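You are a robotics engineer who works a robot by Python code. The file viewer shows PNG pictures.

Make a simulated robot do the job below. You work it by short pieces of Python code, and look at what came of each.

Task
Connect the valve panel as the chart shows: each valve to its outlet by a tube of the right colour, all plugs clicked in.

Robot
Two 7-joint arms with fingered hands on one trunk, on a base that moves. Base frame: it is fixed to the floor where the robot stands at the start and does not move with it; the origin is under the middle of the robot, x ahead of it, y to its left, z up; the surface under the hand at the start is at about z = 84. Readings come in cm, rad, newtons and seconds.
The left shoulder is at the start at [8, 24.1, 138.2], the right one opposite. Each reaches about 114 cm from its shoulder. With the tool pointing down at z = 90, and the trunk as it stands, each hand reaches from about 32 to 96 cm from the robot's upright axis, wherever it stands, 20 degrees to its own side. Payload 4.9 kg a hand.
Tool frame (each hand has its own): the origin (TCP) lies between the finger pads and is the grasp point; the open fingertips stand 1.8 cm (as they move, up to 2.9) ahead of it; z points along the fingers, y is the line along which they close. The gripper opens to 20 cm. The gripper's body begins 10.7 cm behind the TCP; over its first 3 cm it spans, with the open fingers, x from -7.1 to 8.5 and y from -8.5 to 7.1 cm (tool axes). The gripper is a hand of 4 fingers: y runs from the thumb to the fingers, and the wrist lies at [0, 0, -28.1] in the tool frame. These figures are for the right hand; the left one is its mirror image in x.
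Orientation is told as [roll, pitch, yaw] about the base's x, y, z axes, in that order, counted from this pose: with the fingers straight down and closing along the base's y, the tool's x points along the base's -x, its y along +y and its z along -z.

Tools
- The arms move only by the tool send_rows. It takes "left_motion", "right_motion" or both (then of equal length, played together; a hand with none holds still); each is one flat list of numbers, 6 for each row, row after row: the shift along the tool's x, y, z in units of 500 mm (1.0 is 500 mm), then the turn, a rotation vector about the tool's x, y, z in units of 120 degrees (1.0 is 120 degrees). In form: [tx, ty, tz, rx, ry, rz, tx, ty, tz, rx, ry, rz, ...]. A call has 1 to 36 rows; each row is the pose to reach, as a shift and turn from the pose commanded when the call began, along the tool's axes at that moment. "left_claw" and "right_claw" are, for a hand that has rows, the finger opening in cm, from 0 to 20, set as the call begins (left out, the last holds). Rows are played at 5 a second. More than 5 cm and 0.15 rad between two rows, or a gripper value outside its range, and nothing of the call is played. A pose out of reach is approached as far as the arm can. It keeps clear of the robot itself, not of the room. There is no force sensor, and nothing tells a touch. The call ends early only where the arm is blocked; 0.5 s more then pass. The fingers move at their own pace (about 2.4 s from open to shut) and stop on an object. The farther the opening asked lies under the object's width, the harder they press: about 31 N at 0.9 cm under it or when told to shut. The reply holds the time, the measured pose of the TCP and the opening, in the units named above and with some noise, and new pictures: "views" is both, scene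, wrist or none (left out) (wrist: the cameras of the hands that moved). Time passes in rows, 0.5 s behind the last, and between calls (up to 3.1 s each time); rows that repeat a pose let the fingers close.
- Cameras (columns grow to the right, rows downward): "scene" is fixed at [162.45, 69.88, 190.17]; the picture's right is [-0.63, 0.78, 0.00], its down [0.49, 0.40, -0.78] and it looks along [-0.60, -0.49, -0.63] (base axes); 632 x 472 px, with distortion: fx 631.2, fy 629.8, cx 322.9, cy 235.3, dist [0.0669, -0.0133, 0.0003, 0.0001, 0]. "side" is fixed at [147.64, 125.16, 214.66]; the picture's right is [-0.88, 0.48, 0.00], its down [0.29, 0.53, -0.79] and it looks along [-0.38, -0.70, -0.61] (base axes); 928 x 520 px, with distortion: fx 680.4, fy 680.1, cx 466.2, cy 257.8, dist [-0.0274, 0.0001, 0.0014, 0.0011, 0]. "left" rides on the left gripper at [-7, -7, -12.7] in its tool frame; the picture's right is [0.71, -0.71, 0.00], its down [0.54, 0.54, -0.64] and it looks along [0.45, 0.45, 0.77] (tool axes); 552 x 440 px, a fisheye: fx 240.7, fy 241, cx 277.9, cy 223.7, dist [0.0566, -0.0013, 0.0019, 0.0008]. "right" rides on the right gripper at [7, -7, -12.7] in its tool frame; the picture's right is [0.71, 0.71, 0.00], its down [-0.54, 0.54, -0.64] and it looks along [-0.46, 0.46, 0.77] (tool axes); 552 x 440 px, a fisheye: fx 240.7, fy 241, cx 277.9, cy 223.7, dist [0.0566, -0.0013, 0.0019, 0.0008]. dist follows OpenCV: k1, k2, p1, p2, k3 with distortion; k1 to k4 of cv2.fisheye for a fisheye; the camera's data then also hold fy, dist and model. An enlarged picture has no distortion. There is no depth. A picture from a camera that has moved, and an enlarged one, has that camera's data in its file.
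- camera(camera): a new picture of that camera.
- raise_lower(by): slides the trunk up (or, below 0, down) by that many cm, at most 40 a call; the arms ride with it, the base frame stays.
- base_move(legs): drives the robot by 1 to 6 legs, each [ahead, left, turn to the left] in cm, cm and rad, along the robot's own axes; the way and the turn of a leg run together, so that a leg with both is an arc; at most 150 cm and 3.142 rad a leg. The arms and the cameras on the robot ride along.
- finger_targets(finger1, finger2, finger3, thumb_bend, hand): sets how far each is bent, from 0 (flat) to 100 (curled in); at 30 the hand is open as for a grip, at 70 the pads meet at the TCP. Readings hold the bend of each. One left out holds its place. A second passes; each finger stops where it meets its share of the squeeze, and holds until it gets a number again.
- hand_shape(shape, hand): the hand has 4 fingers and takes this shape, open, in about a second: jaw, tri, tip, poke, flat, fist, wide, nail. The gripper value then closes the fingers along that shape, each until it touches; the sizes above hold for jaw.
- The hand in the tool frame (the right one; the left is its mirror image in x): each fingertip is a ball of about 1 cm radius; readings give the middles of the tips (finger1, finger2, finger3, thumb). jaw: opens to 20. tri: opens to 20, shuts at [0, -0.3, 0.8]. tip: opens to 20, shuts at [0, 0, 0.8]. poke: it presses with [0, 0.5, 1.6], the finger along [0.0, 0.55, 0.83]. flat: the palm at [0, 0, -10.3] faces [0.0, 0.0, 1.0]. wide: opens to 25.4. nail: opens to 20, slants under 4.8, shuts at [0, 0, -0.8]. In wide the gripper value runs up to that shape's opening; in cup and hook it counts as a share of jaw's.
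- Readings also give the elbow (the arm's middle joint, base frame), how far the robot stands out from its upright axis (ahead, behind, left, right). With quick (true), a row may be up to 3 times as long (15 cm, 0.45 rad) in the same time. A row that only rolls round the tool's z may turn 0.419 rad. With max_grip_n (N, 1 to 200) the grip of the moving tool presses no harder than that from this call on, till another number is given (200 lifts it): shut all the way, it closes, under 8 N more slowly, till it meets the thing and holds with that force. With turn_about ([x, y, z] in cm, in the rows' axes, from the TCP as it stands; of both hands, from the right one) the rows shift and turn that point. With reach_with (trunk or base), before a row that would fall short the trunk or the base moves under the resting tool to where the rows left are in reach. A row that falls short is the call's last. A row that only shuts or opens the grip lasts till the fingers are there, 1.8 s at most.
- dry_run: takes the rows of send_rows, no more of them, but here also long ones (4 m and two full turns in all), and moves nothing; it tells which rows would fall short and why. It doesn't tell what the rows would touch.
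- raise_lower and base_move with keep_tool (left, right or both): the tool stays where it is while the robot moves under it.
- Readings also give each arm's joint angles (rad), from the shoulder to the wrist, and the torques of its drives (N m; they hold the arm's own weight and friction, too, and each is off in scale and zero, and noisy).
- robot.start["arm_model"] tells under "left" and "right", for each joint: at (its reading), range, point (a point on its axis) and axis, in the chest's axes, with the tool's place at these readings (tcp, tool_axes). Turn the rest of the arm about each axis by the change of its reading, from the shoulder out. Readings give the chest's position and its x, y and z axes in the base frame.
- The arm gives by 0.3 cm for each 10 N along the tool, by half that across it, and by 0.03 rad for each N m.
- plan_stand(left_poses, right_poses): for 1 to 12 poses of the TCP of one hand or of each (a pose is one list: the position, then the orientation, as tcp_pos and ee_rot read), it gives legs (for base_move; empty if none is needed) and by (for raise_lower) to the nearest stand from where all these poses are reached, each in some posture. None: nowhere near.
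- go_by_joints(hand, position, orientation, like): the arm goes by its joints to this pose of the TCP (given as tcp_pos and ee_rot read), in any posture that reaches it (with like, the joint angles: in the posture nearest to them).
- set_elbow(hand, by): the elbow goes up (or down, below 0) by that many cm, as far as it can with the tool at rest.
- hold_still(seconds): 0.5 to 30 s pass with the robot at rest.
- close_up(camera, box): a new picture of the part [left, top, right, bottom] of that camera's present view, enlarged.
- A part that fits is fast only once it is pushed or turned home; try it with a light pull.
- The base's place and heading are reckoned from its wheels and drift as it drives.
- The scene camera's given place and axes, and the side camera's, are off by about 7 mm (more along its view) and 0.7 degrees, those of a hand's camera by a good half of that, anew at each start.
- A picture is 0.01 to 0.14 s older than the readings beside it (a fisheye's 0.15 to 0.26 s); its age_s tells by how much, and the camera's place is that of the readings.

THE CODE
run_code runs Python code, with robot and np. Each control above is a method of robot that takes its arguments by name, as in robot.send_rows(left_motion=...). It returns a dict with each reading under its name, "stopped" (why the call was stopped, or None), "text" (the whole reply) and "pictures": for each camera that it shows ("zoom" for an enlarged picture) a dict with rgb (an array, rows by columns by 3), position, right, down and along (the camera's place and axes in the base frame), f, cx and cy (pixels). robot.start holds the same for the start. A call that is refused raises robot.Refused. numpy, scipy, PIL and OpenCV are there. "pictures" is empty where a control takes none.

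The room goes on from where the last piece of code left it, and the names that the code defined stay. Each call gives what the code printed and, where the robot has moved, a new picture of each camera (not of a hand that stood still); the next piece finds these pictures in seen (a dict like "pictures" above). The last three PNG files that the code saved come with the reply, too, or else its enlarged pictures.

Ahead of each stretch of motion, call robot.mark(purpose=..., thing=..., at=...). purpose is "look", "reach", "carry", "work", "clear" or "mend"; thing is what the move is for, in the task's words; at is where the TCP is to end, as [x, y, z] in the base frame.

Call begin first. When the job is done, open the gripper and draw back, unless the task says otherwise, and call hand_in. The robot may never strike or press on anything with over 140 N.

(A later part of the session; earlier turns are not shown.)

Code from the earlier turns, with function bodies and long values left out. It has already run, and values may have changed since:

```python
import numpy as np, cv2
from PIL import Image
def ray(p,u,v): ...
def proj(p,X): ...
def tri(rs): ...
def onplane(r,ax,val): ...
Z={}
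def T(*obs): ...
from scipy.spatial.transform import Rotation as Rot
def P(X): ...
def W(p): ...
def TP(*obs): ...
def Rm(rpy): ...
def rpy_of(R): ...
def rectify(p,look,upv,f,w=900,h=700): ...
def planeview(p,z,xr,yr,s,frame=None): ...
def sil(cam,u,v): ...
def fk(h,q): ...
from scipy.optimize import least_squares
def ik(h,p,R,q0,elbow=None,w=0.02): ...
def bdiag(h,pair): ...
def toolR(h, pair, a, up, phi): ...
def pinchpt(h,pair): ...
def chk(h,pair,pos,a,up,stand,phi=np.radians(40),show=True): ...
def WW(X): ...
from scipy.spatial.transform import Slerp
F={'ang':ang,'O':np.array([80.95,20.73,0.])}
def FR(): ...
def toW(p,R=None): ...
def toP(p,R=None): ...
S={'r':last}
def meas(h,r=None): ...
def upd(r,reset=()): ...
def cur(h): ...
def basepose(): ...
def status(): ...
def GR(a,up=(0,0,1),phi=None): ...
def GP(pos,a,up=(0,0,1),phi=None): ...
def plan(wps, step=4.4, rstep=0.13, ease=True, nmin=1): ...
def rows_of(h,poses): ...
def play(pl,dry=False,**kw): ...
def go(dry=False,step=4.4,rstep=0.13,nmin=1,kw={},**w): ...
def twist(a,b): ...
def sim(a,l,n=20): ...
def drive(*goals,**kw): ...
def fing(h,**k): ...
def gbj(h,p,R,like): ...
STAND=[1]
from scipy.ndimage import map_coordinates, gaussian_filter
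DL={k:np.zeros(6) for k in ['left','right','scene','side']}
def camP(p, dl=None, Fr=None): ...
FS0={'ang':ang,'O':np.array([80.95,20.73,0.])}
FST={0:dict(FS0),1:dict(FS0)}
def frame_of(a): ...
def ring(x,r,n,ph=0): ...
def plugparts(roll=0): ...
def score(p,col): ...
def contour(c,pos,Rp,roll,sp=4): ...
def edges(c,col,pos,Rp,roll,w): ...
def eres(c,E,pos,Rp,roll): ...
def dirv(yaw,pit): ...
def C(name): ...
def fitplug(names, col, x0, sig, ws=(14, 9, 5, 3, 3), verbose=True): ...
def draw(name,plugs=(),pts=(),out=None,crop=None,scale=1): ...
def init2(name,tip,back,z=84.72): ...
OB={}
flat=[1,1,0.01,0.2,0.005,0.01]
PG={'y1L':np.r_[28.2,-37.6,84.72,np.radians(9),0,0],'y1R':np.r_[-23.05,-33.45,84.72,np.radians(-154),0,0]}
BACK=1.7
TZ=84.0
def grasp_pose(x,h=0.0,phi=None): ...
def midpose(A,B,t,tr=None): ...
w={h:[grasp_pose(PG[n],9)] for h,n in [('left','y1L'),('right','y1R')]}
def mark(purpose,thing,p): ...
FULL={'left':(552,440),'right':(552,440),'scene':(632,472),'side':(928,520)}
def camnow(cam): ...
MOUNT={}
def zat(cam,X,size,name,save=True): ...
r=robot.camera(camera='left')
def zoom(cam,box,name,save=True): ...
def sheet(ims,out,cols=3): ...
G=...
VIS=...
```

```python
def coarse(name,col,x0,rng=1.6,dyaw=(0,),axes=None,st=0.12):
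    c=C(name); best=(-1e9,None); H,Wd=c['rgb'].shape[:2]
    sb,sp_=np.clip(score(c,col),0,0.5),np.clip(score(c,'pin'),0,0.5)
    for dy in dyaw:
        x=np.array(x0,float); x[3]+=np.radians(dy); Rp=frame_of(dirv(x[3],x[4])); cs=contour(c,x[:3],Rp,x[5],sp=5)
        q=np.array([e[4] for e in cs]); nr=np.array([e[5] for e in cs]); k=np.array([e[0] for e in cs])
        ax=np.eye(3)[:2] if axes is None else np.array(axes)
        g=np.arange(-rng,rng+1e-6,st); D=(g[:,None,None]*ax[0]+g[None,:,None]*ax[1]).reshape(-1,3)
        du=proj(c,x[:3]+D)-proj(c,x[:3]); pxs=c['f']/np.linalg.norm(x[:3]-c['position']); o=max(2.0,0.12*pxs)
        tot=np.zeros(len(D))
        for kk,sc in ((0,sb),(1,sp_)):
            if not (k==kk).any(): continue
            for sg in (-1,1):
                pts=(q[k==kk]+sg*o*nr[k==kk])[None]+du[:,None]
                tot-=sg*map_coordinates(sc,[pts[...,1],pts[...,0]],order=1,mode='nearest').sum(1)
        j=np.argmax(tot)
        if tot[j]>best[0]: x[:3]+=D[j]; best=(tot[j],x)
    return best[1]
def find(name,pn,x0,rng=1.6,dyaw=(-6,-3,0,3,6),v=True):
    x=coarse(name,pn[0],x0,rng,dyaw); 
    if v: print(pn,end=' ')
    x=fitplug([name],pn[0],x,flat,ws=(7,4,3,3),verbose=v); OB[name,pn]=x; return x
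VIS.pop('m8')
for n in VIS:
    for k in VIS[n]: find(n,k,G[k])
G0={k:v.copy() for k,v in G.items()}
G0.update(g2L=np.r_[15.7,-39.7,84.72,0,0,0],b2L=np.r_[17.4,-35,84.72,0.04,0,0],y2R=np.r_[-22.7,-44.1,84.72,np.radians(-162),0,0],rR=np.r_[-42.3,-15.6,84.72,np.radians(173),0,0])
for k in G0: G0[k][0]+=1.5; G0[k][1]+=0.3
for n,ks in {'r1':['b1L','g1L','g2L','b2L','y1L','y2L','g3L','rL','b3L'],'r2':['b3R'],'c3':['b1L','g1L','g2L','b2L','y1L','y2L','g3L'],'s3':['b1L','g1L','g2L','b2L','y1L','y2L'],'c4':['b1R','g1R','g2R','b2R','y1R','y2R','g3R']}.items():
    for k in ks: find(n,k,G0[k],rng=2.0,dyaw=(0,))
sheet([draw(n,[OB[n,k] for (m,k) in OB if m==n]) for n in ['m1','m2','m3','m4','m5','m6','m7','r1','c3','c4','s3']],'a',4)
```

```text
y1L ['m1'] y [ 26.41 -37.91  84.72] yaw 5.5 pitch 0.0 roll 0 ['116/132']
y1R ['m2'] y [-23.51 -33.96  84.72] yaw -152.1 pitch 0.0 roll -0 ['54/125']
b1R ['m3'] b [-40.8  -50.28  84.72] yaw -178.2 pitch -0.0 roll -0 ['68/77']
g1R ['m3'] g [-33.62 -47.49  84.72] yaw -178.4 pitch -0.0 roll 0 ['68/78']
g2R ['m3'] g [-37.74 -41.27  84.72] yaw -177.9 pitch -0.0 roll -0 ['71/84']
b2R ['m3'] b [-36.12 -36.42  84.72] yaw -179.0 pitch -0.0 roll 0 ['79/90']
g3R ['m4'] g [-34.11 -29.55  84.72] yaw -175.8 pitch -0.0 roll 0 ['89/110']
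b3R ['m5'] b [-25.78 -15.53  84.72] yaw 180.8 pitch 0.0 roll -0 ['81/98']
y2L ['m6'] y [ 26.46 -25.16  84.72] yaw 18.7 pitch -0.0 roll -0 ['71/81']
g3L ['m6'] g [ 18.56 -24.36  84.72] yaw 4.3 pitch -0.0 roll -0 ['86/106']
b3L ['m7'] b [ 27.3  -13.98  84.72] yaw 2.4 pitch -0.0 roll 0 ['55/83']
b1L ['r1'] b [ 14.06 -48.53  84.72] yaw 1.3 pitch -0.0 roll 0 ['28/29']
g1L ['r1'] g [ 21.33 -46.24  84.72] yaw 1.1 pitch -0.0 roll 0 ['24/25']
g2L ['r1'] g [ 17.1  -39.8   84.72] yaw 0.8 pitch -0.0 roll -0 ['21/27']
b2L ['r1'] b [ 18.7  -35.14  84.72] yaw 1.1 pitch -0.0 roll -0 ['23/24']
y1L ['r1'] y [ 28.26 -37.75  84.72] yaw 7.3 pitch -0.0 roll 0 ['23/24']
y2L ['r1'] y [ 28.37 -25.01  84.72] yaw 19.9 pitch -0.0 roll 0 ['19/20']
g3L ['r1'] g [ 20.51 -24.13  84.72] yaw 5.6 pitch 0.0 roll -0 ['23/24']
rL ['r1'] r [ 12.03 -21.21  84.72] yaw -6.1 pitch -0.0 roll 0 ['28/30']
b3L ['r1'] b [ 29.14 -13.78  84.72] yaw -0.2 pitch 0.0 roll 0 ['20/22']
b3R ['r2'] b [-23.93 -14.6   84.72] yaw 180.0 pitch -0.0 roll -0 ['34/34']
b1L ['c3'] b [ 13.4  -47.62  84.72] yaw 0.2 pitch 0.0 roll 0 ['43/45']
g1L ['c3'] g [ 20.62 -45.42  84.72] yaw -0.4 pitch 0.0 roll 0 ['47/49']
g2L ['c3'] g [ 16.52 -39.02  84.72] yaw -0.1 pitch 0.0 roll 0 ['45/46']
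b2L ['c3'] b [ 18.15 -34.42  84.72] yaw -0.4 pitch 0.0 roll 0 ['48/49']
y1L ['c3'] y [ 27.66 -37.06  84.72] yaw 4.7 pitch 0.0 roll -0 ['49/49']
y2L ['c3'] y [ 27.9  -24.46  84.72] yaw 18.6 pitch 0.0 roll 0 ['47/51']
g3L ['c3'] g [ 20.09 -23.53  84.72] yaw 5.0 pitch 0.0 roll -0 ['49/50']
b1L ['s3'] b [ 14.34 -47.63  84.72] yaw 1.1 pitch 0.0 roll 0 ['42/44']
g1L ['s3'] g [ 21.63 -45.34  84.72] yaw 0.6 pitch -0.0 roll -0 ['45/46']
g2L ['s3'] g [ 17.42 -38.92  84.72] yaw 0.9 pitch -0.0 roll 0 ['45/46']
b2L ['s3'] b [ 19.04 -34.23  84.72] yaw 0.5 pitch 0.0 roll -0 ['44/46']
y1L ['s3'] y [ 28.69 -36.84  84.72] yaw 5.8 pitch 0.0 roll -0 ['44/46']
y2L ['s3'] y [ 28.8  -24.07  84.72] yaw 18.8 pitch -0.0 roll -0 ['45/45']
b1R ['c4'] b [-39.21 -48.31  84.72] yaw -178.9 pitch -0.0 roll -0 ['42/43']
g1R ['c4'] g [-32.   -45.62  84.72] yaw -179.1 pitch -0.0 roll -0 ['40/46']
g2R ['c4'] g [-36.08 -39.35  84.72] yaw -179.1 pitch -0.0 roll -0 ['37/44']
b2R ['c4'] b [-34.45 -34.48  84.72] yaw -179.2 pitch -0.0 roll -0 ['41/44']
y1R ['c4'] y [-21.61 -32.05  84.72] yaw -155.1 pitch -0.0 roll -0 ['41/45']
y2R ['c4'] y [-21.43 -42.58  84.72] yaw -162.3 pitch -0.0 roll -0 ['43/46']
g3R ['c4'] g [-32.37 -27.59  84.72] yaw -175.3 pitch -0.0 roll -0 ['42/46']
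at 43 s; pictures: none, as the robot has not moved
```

View /workdir/runs/start0/a.png

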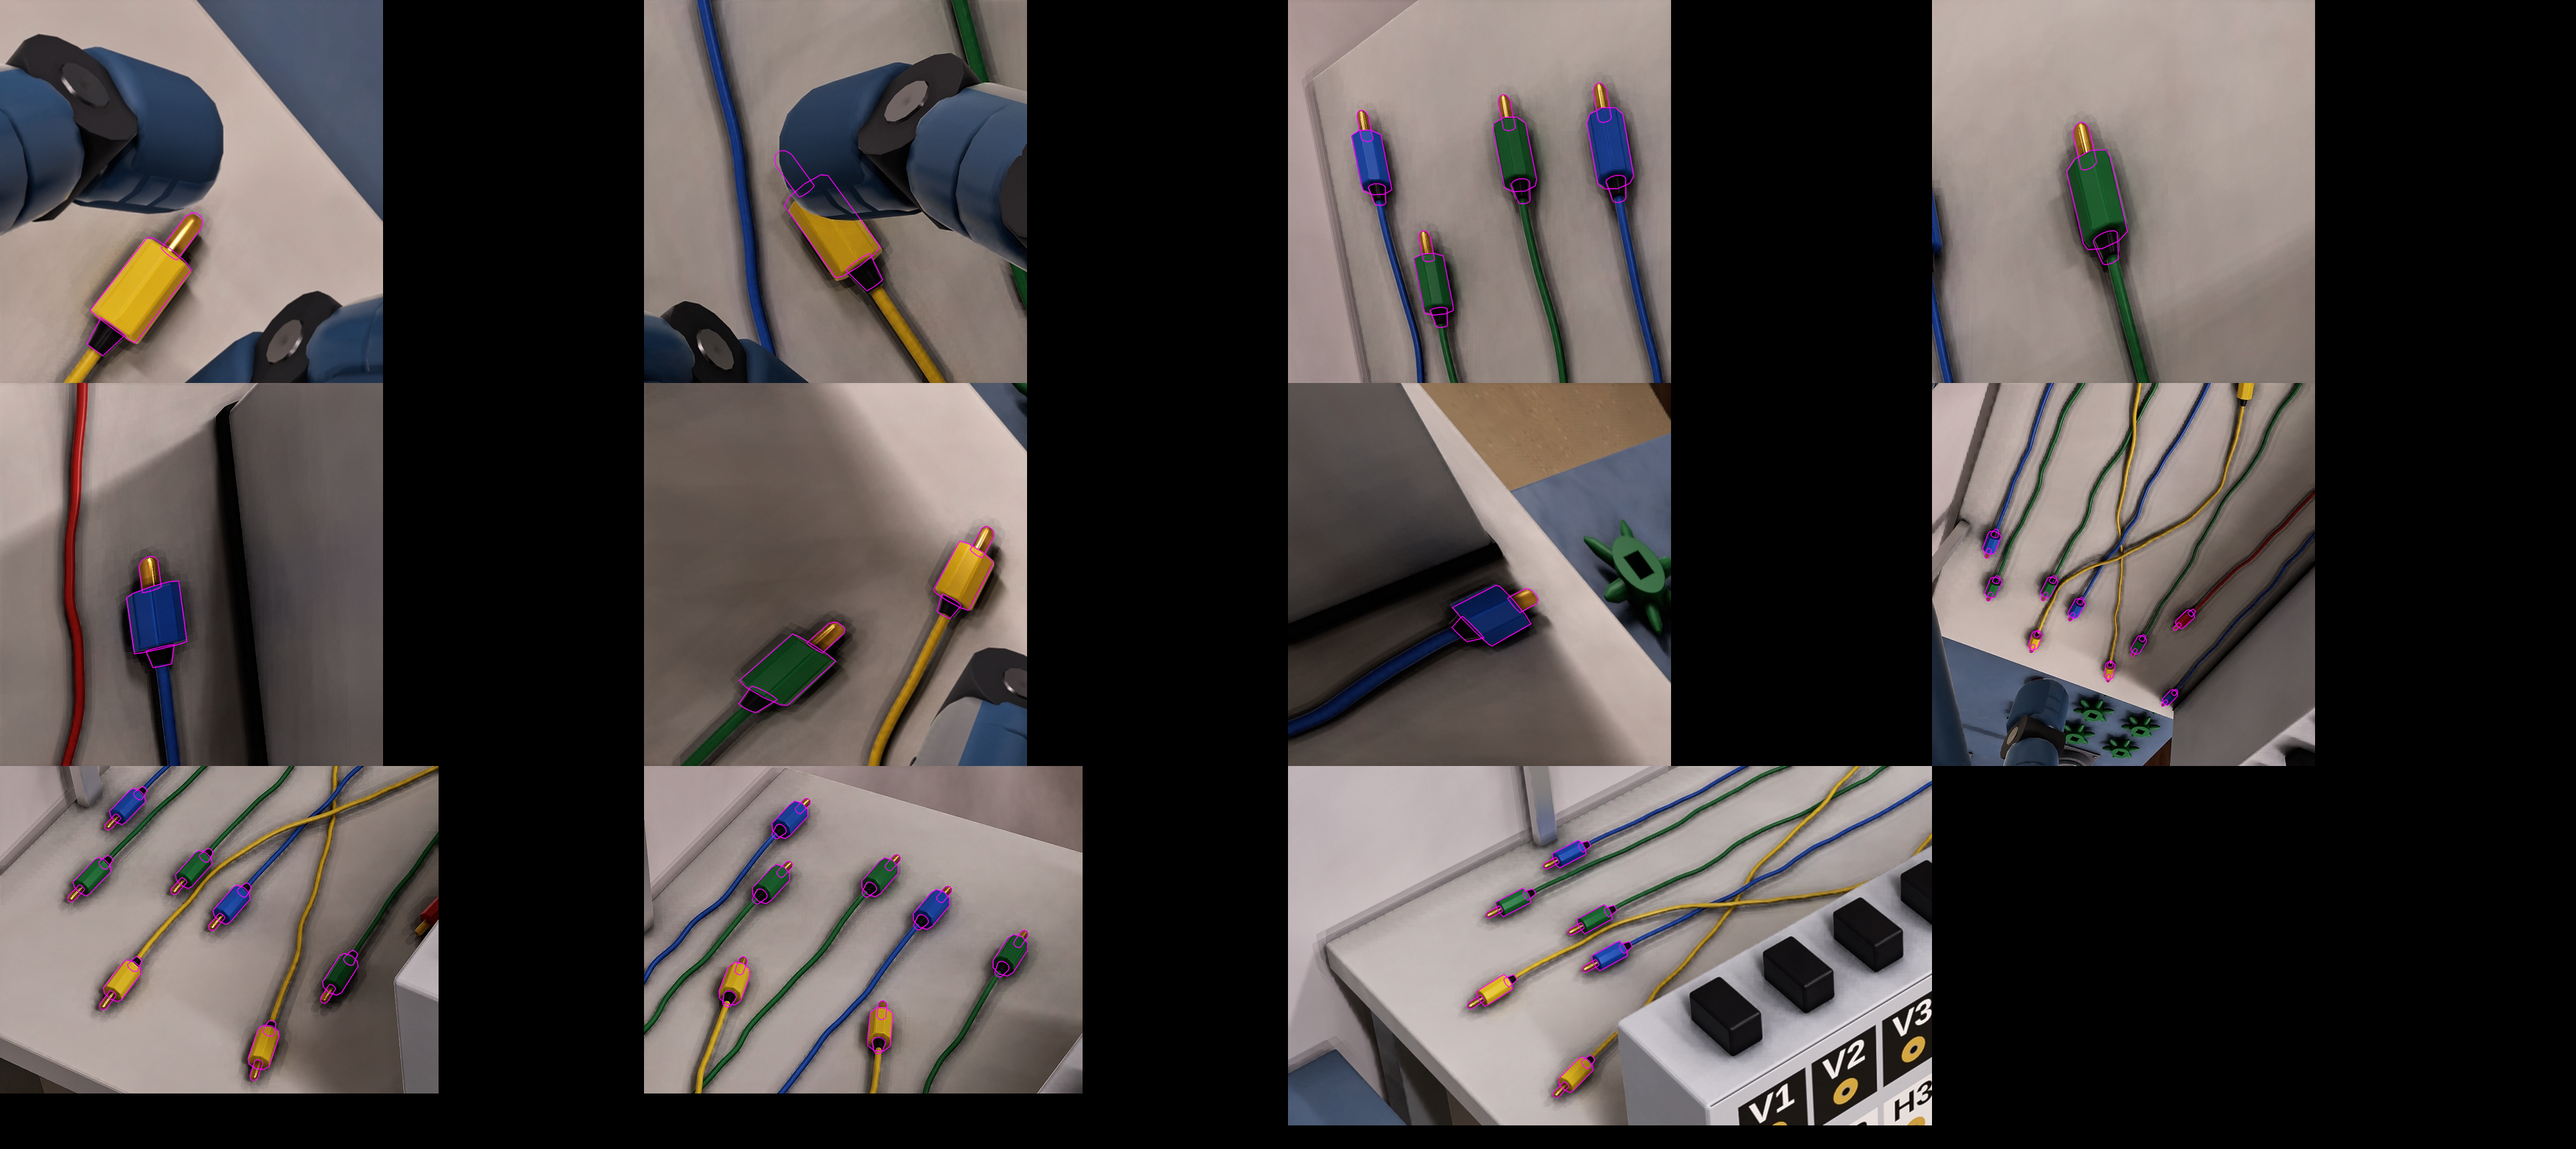

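```python
SK={'sp':6.365,'zV':97.1,'zH':88.6,'rr':1.1,'zp':84.72}
def sock(nm,sk=None):
    sk=sk or SK; return np.array([(5-int(nm[1]))*sk['sp'],0,sk['z'+nm[0]]])
def fitsock(name,nm,X0=None,rng=1.5,v=True,free_r=False):
    c=C(name); X=sock(nm) if X0 is None else np.array(X0,float); sc=np.clip(score(c,'pin'),-0.1,0.6); H,Wd=sc.shape
    t=np.arange(60)*2*np.pi/60; D=np.stack([np.cos(t),0*t,np.sin(t)],1); rr=SK['rr']
    smp=lambda uv:map_coordinates(sc,[uv[...,1],uv[...,0]],order=1,mode='nearest')
    g=np.arange(-rng,rng+1e-6,0.08); off=np.stack([np.repeat(g,len(g)),np.zeros(len(g)**2),np.tile(g,len(g))],1)
    pr=lambda r:proj(c,(X+off[:,None]+D[None]*r).reshape(-1,3)).reshape(len(off),-1,2)
    X=X+off[np.argmax((smp(pr(rr-0.15))-smp(pr(rr+0.15))).sum(1))]
    for w in (0.25,0.12):
        rs=np.arange(rr-w,rr+w,0.01); pts=(X+rs[None,:,None]*D[:,None])
        uv=lambda o:proj(c,(pts+o*D[:,None]).reshape(-1,3)).reshape(60,-1,2)
        gg=smp(uv(-0.05))-smp(uv(0.05)); j=gg.argmax(1); gm=gg.max(1); u0=uv(0)[np.arange(60),j]
        ok=(gm>max(0.08,0.4*np.percentile(gm,80)))&(j>0)&(j<len(rs)-1)&(u0[:,0]>3)&(u0[:,0]<Wd-4)&(u0[:,1]>3)&(u0[:,1]<H-4)
        if ok.sum()<12:
            if v: print(name,nm,'not found')
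            return None
        E=pts[np.arange(60),j][ok]
        s=least_squares(lambda y:np.r_[np.hypot(E[:,0]-y[0],E[:,2]-y[1])-y[2],(y[2]-SK['rr'])*(0.01 if free_r else 3)],[X[0],X[2],rr],loss='cauchy',f_scale=0.02)
        X=np.array([s.x[0],X[1],s.x[1]]); rr=s.x[2]
    n_in=int((np.abs(s.fun[:-1])<0.04).sum())
    if v: print(name,nm,X-sock(nm),'r %.3f'%rr,n_in)
    return X,n_in
OBS=[]  # (picture, landmark, uv, sigma px)
for (n,k),x in OB.items():
    if (n,k)==('m2','y1R'): sg=3
    else: sg=0.7
    OBS.append((n,k,proj(C(n),x[:3]-1.0*dirv(x[3],0))[0],sg))
for n,ks in {'s1':['V1','V2','V3','H1','H2','H3','H4','H5'],'s2':['V5','V6','V7','V8','V9','H7','H8','H9'],'c1':['V1','V2','V3','V4','H1','H2','H3','H4','H5'],'c2':['V4','V5','V6','V7','V8','V9','H5','H6','H7','H8','H9']}.items():
    for k in ks:
        r=fitsock(n,k,free_r=True)
        if r and r[1]>25: OBS.append((n,k,proj(C(n),r[0])[0],0.6))
```

```text
s1 V1 [ 0.16  0.   -0.33] r 1.240 53
s1 V2 [ 0.13  0.   -0.3 ] r 1.246 54
s1 V3 [ 0.12  0.   -0.23] r 1.237 45
s1 H1 [ 0.15  0.   -0.4 ] r 1.074 60
s1 H2 [ 0.11  0.   -0.35] r 1.082 60
s1 H3 [ 0.09  0.   -0.31] r 1.082 60
s1 H4 [ 0.07  0.   -0.27] r 1.072 60
s1 H5 [ 0.04  0.   -0.24] r 1.077 58
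s2 V5 [ 0.09  0.   -0.12] r 1.232 41
s2 V6 [ 0.07  0.   -0.08] r 1.219 41
s2 V7 [ 0.08  0.   -0.04] r 1.226 41
s2 V8 [ 0.07  0.   -0.01] r 1.241 41
s2 V9 [0.08 0.   0.04] r 1.216 41
s2 H7 [ 0.01  0.   -0.13] r 1.073 60
s2 H8 [ 0.01  0.   -0.09] r 1.071 59
s2 H9 [ 0.01  0.   -0.05] r 1.058 58
c1 V1 [-0.03  0.    0.38] r 1.169 25
c1 V2 [0.01 0.   0.33] r 1.190 20
c1 V3 [0.35 0.   0.6 ] r 1.184 18
c1 V4 [0.37 0.   0.5 ] r 1.174 17
c1 H1 [0.04 0.   0.65] r 1.058 24
c1 H2 [0.11 0.   0.6 ] r 1.075 21
c1 H3 [0.13 0.   0.5 ] r 1.060 19
c1 H4 [0.14 0.   0.4 ] r 1.049 19
c1 H5 [0.19 0.   0.37] r 1.049 17
c2 V4 [0.33 0.   0.5 ] r 1.193 19
c2 V5 [0.38 0.   0.46] r 1.195 17
c2 V6 [0.51 0.   0.52] r 1.167 14
c2 V7 [0.4  0.   0.32] r 1.194 13
c2 V8 [-0.16  0.   -0.27] r 1.194 13
c2 V9 [-0.16  0.   -0.53] r 1.025 11
c2 H5 [0.21 0.   0.42] r 1.053 17
c2 H6 [0.23 0.   0.37] r 1.035 14
c2 H7 [0.14 0.   0.22] r 1.039 15
c2 H8 [0.19 0.   0.17] r 1.046 13
c2 H9 not found
at 43 s; pictures: none, as the robot has not moved
```

```python
_score=score
def score(p,col):
    if col!='ring': return _score(p,col)
    d=Z[p['name']]
    if '_ring' not in d:
        im=gaussian_filter(p['rgb'].astype(float),(0.8,0.8,0)); d['_ring']=(0.5*(im[...,0]+im[...,1])-im[...,2])/200
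    return d['_ring']
import inspect
def fitsock(name,nm,X0=None,rng=1.5,v=True,free_r=False):
    c=C(name); X=sock(nm) if X0 is None else np.array(X0,float); sc=np.clip(score(c,'ring'),-0.1,0.7); H,Wd=sc.shape
    t=np.arange(60)*2*np.pi/60; D=np.stack([np.cos(t),0*t,np.sin(t)],1); rr=SK['rr']
    smp=lambda uv:map_coordinates(sc,[uv[...,1],uv[...,0]],order=1,mode='nearest')
    g=np.arange(-rng,rng+1e-6,0.08); off=np.stack([np.repeat(g,len(g)),np.zeros(len(g)**2),np.tile(g,len(g))],1)
    pr=lambda r:proj(c,(X+off[:,None]+D[None]*r).reshape(-1,3)).reshape(len(off),-1,2)
    X=X+off[np.argmax(np.clip(smp(pr(rr-0.15))-smp(pr(rr+0.15)),-0.1,0.25).sum(1))]
    for w in (0.25,0.14):
        rs=np.arange(rr-w,rr+w,0.01); pts=(X+rs[None,:,None]*D[:,None])
        uv=lambda o:proj(c,(pts+o*D[:,None]).reshape(-1,3)).reshape(60,-1,2)
        gg=smp(uv(-0.05))-smp(uv(0.05)); j=gg.argmax(1); gm=gg.max(1); u0=uv(0)[np.arange(60),j]
        ok=(gm>max(0.04,0.3*np.percentile(gm,80)))&(j>0)&(j<len(rs)-1)&(u0[:,0]>3)&(u0[:,0]<Wd-4)&(u0[:,1]>3)&(u0[:,1]<H-4)
        if ok.sum()<12:
            if v: print(name,nm,'not found')
            return None
        E=pts[np.arange(60),j][ok]
        s=least_squares(lambda y:np.r_[np.hypot(E[:,0]-y[0],E[:,2]-y[1])-y[2],(y[2]-SK['rr'])*np.ones(1 if free_r else 40)*(0.01 if free_r else 0.5)],[X[0],X[2],rr],loss='cauchy',f_scale=0.025)
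        X=np.array([s.x[0],X[1],s.x[1]]); rr=s.x[2]
    n_in=int((np.abs(s.fun[:len(E)])<0.05).sum())
    if v: print(name,nm,X-sock(nm),'r %.3f'%rr,n_in)
    return X,n_in
SK['rr']=1.15
OBS=[o for o in OBS if o[1][0] not in 'VH']
for n,ks in {'s1':['V1','V2','V3','H1','H2','H3','H4','H5'],'s2':['V5','V6','V7','V8','V9','H7','H8','H9'],'c1':['V1','V2','V3','V4','H1','H2','H3','H4','H5'],'c2':['V4','V5','V6','V7','V8','V9','H5','H6','H7','H8','H9']}.items():
    for k in ks:
        r=fitsock(n,k,free_r=True,v=k in('V1','H1','V9','H9'))
        if r and r[1]>25: OBS.append((n,k,proj(C(n),r[0])[0],0.6))
print(len(OBS))
LM={k:np.array(OB[[kk for kk in OB if kk[1]==k][0]][:2]) for k in set(o[1] for o in OBS if o[1][0] not in 'VH')}
FST[2]=dict(FS0)
def BA(obs,v=True):
    global FS0
    lms=sorted(set(o[1] for o in obs if o[1][0] not in 'VH')); stands=sorted(set(Z[o[0]]['stand'] for o in obs if Z[o[0]]['cam'] in('left','right'))|{0})
    grp=lambda n:(Z[n]['cam'],tuple(np.round(Z[n]['position'],0))) 
    groups=sorted(set(grp(o[0]) for o in obs if Z[o[0]]['cam'] in('left','right'))); cams=['left','right','scene','side']
    x0=np.r_[np.concatenate([DL[c] for c in cams]),SK['sp'],SK['zV'],SK['zH'],SK['zp'],np.concatenate([[FST[s]['ang'],*FST[s]['O'][:2]] for s in stands]),np.concatenate([LM[k] for k in lms]),np.zeros(6*len(groups))]
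    byp={}
    for o in obs: byp.setdefault(o[0],[]).append(o)
    def unpack(x):
        dl={c:x[6*i:6*i+6] for i,c in enumerate(cams)}; sk=dict(sp=x[24],zV=x[25],zH=x[26],zp=x[27]); i=28
        fs={s:{'ang':x[i+3*j],'O':np.array([x[i+3*j+1],x[i+3*j+2],0])} for j,s in enumerate(stands)}; i+=3*len(stands)
        lm={k:x[i+2*j:i+2*j+2] for j,k in enumerate(lms)}; i+=2*len(lms)
        return dl,sk,fs,lm,x[i:].reshape(-1,6)
    def f(x,raw=False):
        dl,sk,fs,lm,gn=unpack(x); e=[];rw={}
        for n,os in byp.items():
            p=Z[n]; hand=p['cam'] in('left','right')
            c=camP(p,dl[p['cam']]+(gn[groups.index(grp(n))] if hand else 0),fs[p['stand'] if hand else 0])
            X=np.array([sock(o[1],sk) if o[1][0] in 'VH' else np.r_[lm[o[1]],sk['zp']] for o in os])
            d=proj(c,X)-np.array([o[2] for o in os]); rw[n]=d; e.append((d/np.array([o[3] for o in os])[:,None]).ravel())
        if raw: return rw
        e=np.concatenate(e); e=np.sign(e)*3*np.sqrt(np.log1p((e/3)**2))
        pr=[dl[c]/np.r_[[0.3]*3,[0.005]*3] for c in cams[:2]]+[dl[c]/np.r_[[0.6,0.6,1.0],[0.009]*3] for c in cams[2:]]
        return np.concatenate([e]+pr+[(gn/np.r_[[0.05]*3,[0.0012]*3]).ravel()])
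    s=least_squares(f,x0,x_scale='jac',max_nfev=30); dl,sk,fs,lm,gn=unpack(s.x)
    cov=np.sqrt(np.diag(np.linalg.pinv(s.jac.T@s.jac)))
    for c in cams: DL[c]=dl[c].copy()
    SK.update(sk); FST.update(fs); LM.update(lm); FS0=fs[0]
    if v:
        for i,c in enumerate(cams): print(c,DL[c][:3],np.degrees(DL[c][3:]),'+-',cov[6*i:6*i+3],np.degrees(cov[6*i+3:6*i+6]))
        print(SK,cov[24:28]); print({s_:(round(np.degrees(fs[s_]['ang']),2),fs[s_]['O'][:2]) for s_ in stands})
        print({n:round(float(np.sqrt((d**2).mean())),2) for n,d in f(s.x,True).items()}, 'cost',s.cost)
BA(OBS)
```

```text
s1 V1 [ 0.17  0.   -0.33] r 1.120 60
s1 H1 [ 0.15  0.   -0.39] r 1.100 60
s2 V9 [ 0.04  0.   -0.02] r 1.121 60
s2 H9 [ 0.01  0.   -0.05] r 1.089 60
c1 V1 [0.08 0.   0.54] r 1.093 43
c1 H1 [0.07 0.   0.68] r 1.109 39
c2 V9 [0.25 0.   0.01] r 1.063 25
c2 H9 [0.18 0.   0.11] r 1.088 16
91
left [0.11 0.05 0.19] [-0.03  0.19  0.19] +- [0.14 0.15 0.16] [0.14 0.15 0.15]
right [ 0.26 -0.24 -0.49] [0.08 0.04 0.08] +- [0.14 0.12 0.18] [0.1  0.1  0.14]
scene [ 0.47 -0.12 -1.98] [ 0.09 -0.39 -0.29] +- [0.32 0.28 0.32] [0.08 0.11 0.1 ]
side [ 0.13 -0.07  0.36] [ 0.12 -0.05  0.05] +- [0.37 0.33 0.46] [0.08 0.11 0.1 ]
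{'sp': np.float64(6.403915698289123), 'zV': np.float64(97.19593467943085), 'zH': np.float64(88.68634211715829), 'rr': 1.15, 'zp': np.float64(84.42010546876749)} [0.02 0.26 0.28 0.21]
{0: (np.float64(12.31), array([80.86, 20.37])), 1: (np.float64(12.23), array([80.58, 19.62])), 2: (np.float64(12.33), array([79.39, 19.63]))}
{'r2': 0.24, 'k2': 0.14, 'k1': 0.13, 'k3': 0.07, 'k4': 0.22, 'm1': 0.18, 'm2': 4.94, 'm3': 0.24, 'm4': 0.19, 'm5': 0.05, 'm6': 0.22, 'm7': 0.15, 'r1': 0.37, 'c3': 0.27, 's3': 0.08, 'c4': 0.21, 's1': 0.11, 's2': 0.12, 'c1': 0.11, 'c2': 0.11} cost 16.68056653208389
at 43 s; pictures: none, as the robot has not moved
```

```python
SK['rr']=1.1; F.update(ang=FST[2]['ang'],O=FST[2]['O'].copy()); FST[2]=F
TZ=SK['zp']-0.71; print(TZ)
def flatx(x): x=np.array(x,float); x[2]=TZ+0.71; return x
for k,n in [('y1L','m1'),('y1R','m2')]:
    yaw=np.radians({'y1L':5.5,'y1R':-154.6}[k]); PG[k]=np.r_[LM[k]+dirv(yaw,0)[:2],TZ+0.71,yaw,0,0]; print(PG[k])
def topview(name,ctr,half=6,s=45,z=None,circ=()):
    c=C(name); z=TZ+0.2 if z is None else z
    us=ctr[0]+half-np.arange(0,2*half,1/s); ns=ctr[1]-half+np.arange(0,2*half,1/s); uu,nn=np.meshgrid(us,ns)
    q=proj(c,np.stack([uu.ravel(),nn.ravel(),np.full(uu.size,z)],1)).astype(np.float32)
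    im=cv2.remap(c['rgb'],q[:,0].reshape(uu.shape),q[:,1].reshape(uu.shape),cv2.INTER_CUBIC)
    for X,r_ in circ: cv2.circle(im,(int((ctr[0]+half-X[0])*s),int((X[1]-ctr[1]+half)*s)),int(r_*s),(255,0,255),1,cv2.LINE_AA)
    return im
def tipsat(x,r_):
    a=dirv(x[3],0); l=np.array([-a[1],a[0],0]); p=x[:3]-a*BACK; return [(p+l*r_,0.7),(p-l*r_,0.7)]
sheet([topview('m1',PG['y1L'],circ=tipsat(PG['y1L'],2.4)),topview('m2',PG['y1R'],circ=tipsat(PG['y1R'],2.4)),topview('k4',PG['y1R'],circ=tipsat(PG['y1R'],2.4))],'b')
Image.open('b.png').save('b2.png')
```

```text
83.7101054687675
[ 28.1  -37.6   84.42   0.1    0.     0.  ]
[-22.07 -32.68  84.42  -2.7    0.     0.  ]
at 43 s; pictures: b.png, b2.png
```

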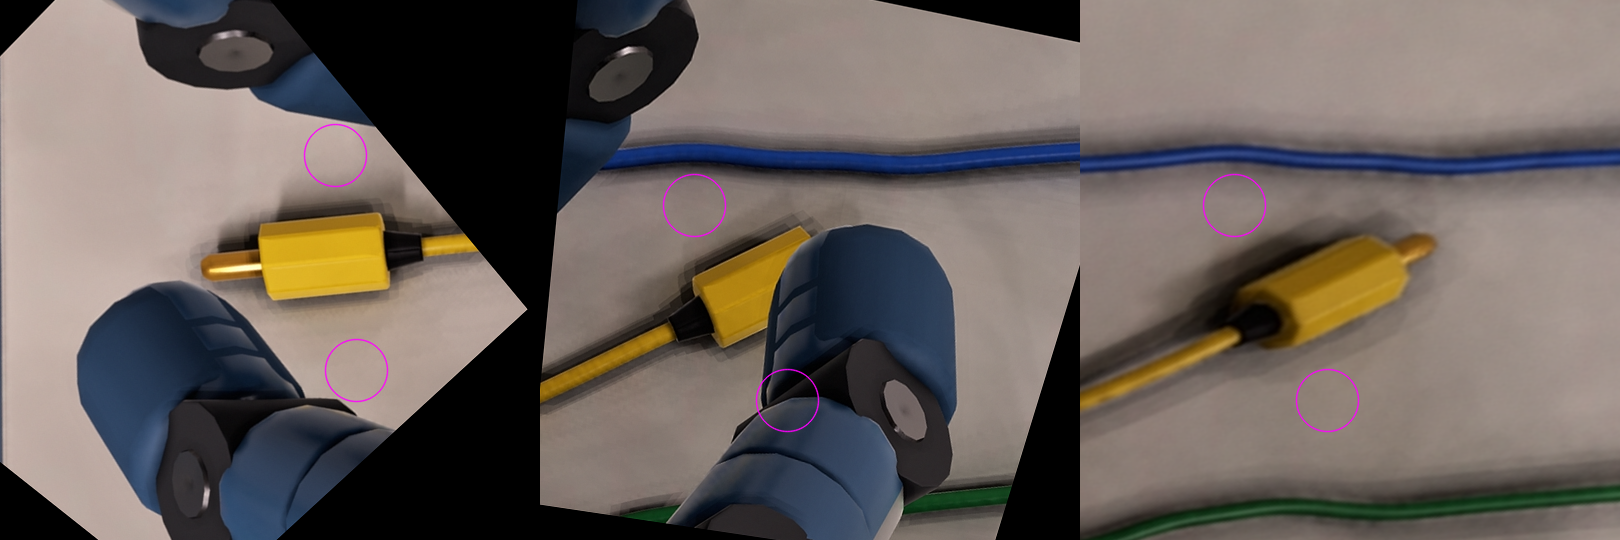

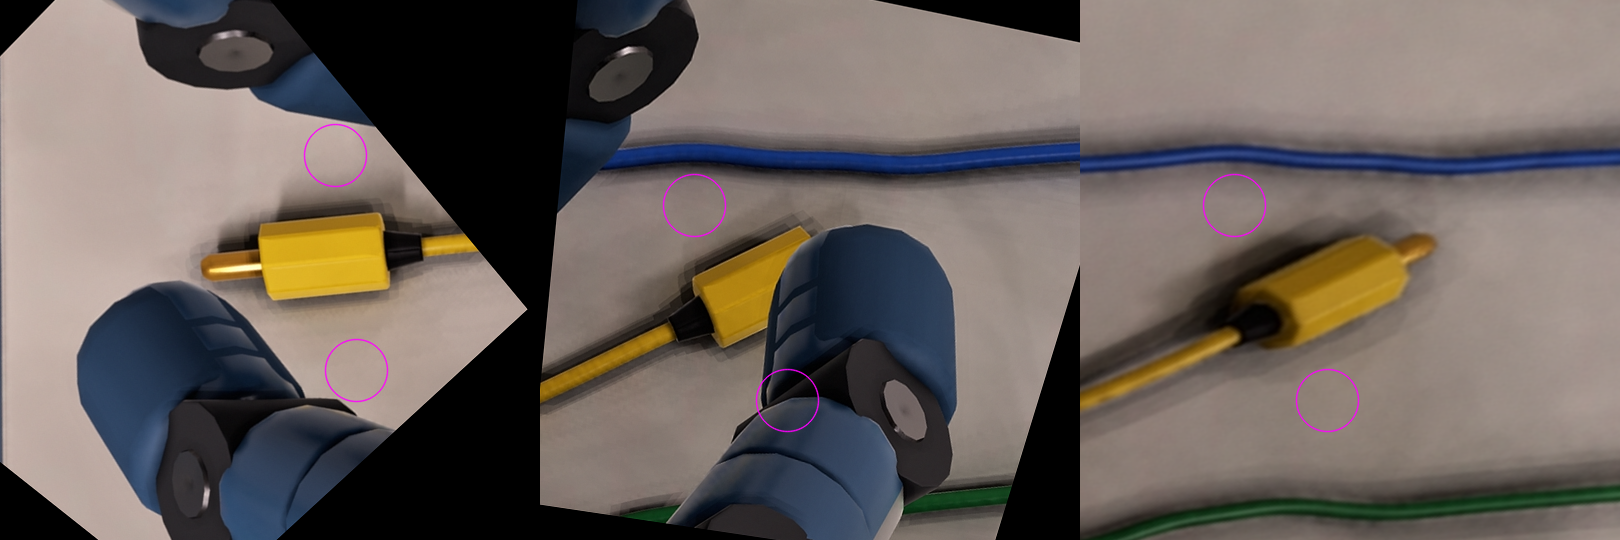

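```python
upd(robot.set_elbow(hand='right',by=7))
fing('left',finger1=64,finger3=64); fing('right',finger1=64.5,finger3=64.5)
go(left=[grasp_pose(PG['y1L'],0.5)],right=[grasp_pose(PG['y1R'],0.5)],step=2.5); status()
def tips(h):
    p,R=toP(*meas(h)); return np.array(S['r'][h+'_fingertips'])@R.T+p
print(S['r']['left_fingertips'],S['r']['right_fingertips']); print(tips('left'),tips('right'))
print(S['r']['left_joint torques'],S['r']['right_joint torques'])
```

```text
t 49.2 base [-0.77 35.39] -90.2 chest z 150.06
left tcp [ 25.92 -37.95  85.64] err [ 0.05 -0.14 -0.16] [ 0.08 -0.22  0.18] elbow [ 29.36 -11.59 128.27] q [ 0.26  1.09 -1.88  0.9   0.9  -1.65 -0.58] bend [64.0, 100.0, 64.0, 86.0]
right tcp [-19.97 -31.63  85.76] err [ 0.08  0.09 -0.04] [ 0.03 -0.05 -0.04] elbow [-37.2   -6.78 124.27] q [ 0.45  0.99 -1.94  1.45  0.48 -1.74 -0.73] bend [64.0, 100.0, 64.0, 86.0]
[[-2.37, -0.04, 0.82], [-0.02, -2.34, -6.11], [2.5, -0.11, 0.82], [0.03, 2.08, -2.83]] [[2.51, -0.01, 0.92], [0.03, -2.28, -6.09], [-2.53, 0.06, 0.91], [-0.05, 2.13, -2.79]]
[[ 26.27 -35.54  85.06]
 [ 23.56 -38.17  91.74]
 [ 26.8  -40.38  85.1 ]
 [ 22.5  -38.32  86.34]] [[-21.6  -29.63  85.08]
 [-17.83 -30.59  91.81]
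 [-19.39 -34.16  85.04]
 [-16.83 -30.2   86.41]]
[0.08, 32.42, 7.36, 2.49, -0.12, -0.45, 0.19] [-1.34, 27.65, 10.83, 4.9, -0.95, -0.73, -0.05]
at 49 s; pictures: scene, right, left, side
```

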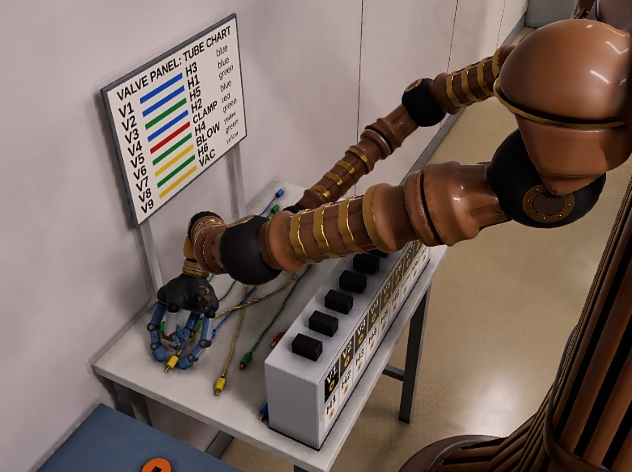

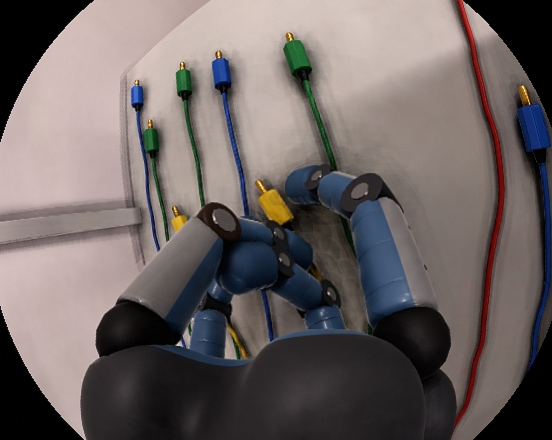

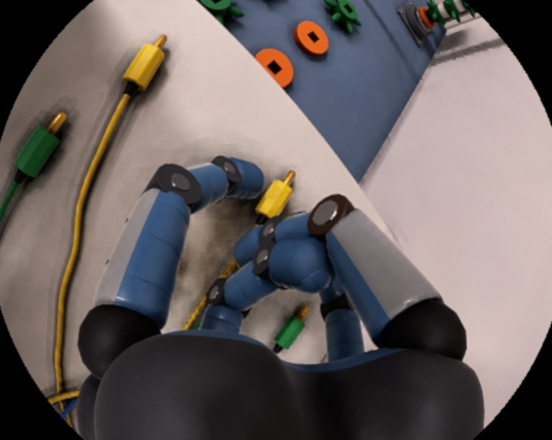

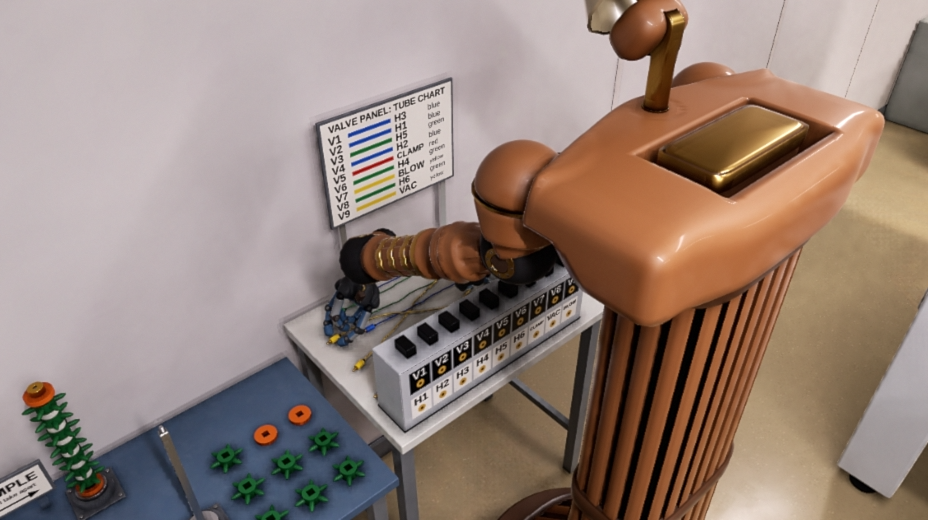

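```python
def lmx(k):
    ys=[x[3] for (n,kk),x in OB.items() if kk==k and n!='m2']; yaw=np.angle(np.mean(np.exp(1j*np.array(ys))))
    return np.r_[LM[k]+dirv(yaw,0)[:2],SK['zp'],yaw,0,0]
zat('left',PG['y1L'][:3],92,'n1',0); zat('right',PG['y1R'][:3],92,'n2',0)
zoom('right',[120,40,245,165],'n3',0); zoom('right',[250,15,342,107],'n4',0); zoom('left',[95,15,195,115],'n5',0); zoom('left',[245,280,337,372],'n6',0)
V2={'n1':['y1L'],'n2':['y1R'],'n3':['b1R','g1R','g2R','b2R'],'n4':['g3R'],'n5':['y2L'],'n6':['g1L']}
for n in V2:
    for k in V2[n]:
        x=find(n,k,lmx(k),rng=0.6,dyaw=(0,)); print('   d',x[:2]-lmx(k)[:2]); OBS.append((n,k,proj(C(n),x[:3]-dirv(x[3],0))[0],0.7))
sheet([draw(n,[OB[n,k] for k in V2[n]]) for n in V2],'a',3)
Image.open('a.png').save('a2.png')
OBS=[o for o in OBS if o[0]!='m2']
BA(OBS)
```

```text
y1L ['n1'] y [ 28.36 -37.68  84.42] yaw 5.3 pitch -0.0 roll -0 ['124/198']
   d [ 0.26 -0.09]
y1R ['n2'] y [-22.22 -32.77  84.42] yaw -154.0 pitch -0.0 roll 0 ['95/191']
   d [-0.15 -0.09]
b1R ['n3'] b [-40.21 -49.5   84.42] yaw -179.5 pitch 0.0 roll -0 ['69/73']
   d [-0.21 -0.17]
g1R ['n3'] g [-32.78 -46.7   84.42] yaw -180.9 pitch 0.0 roll -0 ['63/74']
   d [-0.15 -0.16]
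g2R ['n3'] g [-36.97 -40.27  84.42] yaw -179.7 pitch 0.0 roll 0 ['61/82']
   d [-0.15 -0.1 ]
b2R ['n3'] b [-35.24 -35.25  84.42] yaw -179.1 pitch 0.0 roll 0 ['90/96']
   d [-0.12 -0.04]
g3R ['n4'] g [-33.11 -28.21  84.42] yaw -176.0 pitch 0.1 roll 0 ['99/151']
   d [-0.1  -0.03]
y2L ['n5'] y [ 28.56 -24.75  84.42] yaw 18.1 pitch 0.0 roll 0 ['104/142']
   d [ 0.28 -0.  ]
g1L ['n6'] g [ 21.11 -46.26  84.42] yaw -1.1 pitch -0.0 roll -0 ['91/167']
   d [ 0.17 -0.14]
left [-0.04  0.23  0.17] [0.11 0.39 0.23] +- [0.12 0.13 0.16] [0.13 0.13 0.14]
right [ 0.22 -0.15 -0.5 ] [0.16 0.09 0.06] +- [0.13 0.11 0.17] [0.09 0.08 0.13]
scene [ 0.52 -0.14 -1.83] [ 0.1  -0.41 -0.31] +- [0.31 0.27 0.28] [0.07 0.11 0.1 ]
side [ 0.19 -0.1   0.54] [ 0.13 -0.06  0.02] +- [0.36 0.32 0.42] [0.08 0.11 0.09]
{'sp': np.float64(6.398548947734625), 'zV': np.float64(97.23289367272415), 'zH': np.float64(88.73258637915619), 'rr': 1.1, 'zp': np.float64(84.48085408771718)} [0.02 0.25 0.27 0.19]
{0: (np.float64(12.34), array([80.82, 20.33])), 1: (np.float64(12.2), array([80.54, 19.55])), 2: (np.float64(12.3), array([79.4 , 19.56]))}
{'r2': 0.36, 'k2': 0.14, 'k1': 0.16, 'k3': 0.16, 'k4': 0.49, 'm1': 0.08, 'm3': 0.28, 'm4': 0.31, 'm5': 0.06, 'm6': 0.33, 'm7': 0.15, 'r1': 0.42, 'c3': 0.31, 's3': 0.14, 'c4': 0.34, 's1': 0.12, 's2': 0.12, 'c1': 0.11, 'c2': 0.12, 'n1': 0.22, 'n2': 0.31, 'n3': 0.36, 'n4': 0.26, 'n5': 0.12, 'n6': 0.17} cost 26.258641116262037
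at 49 s; pictures: a.png, a2.png
```

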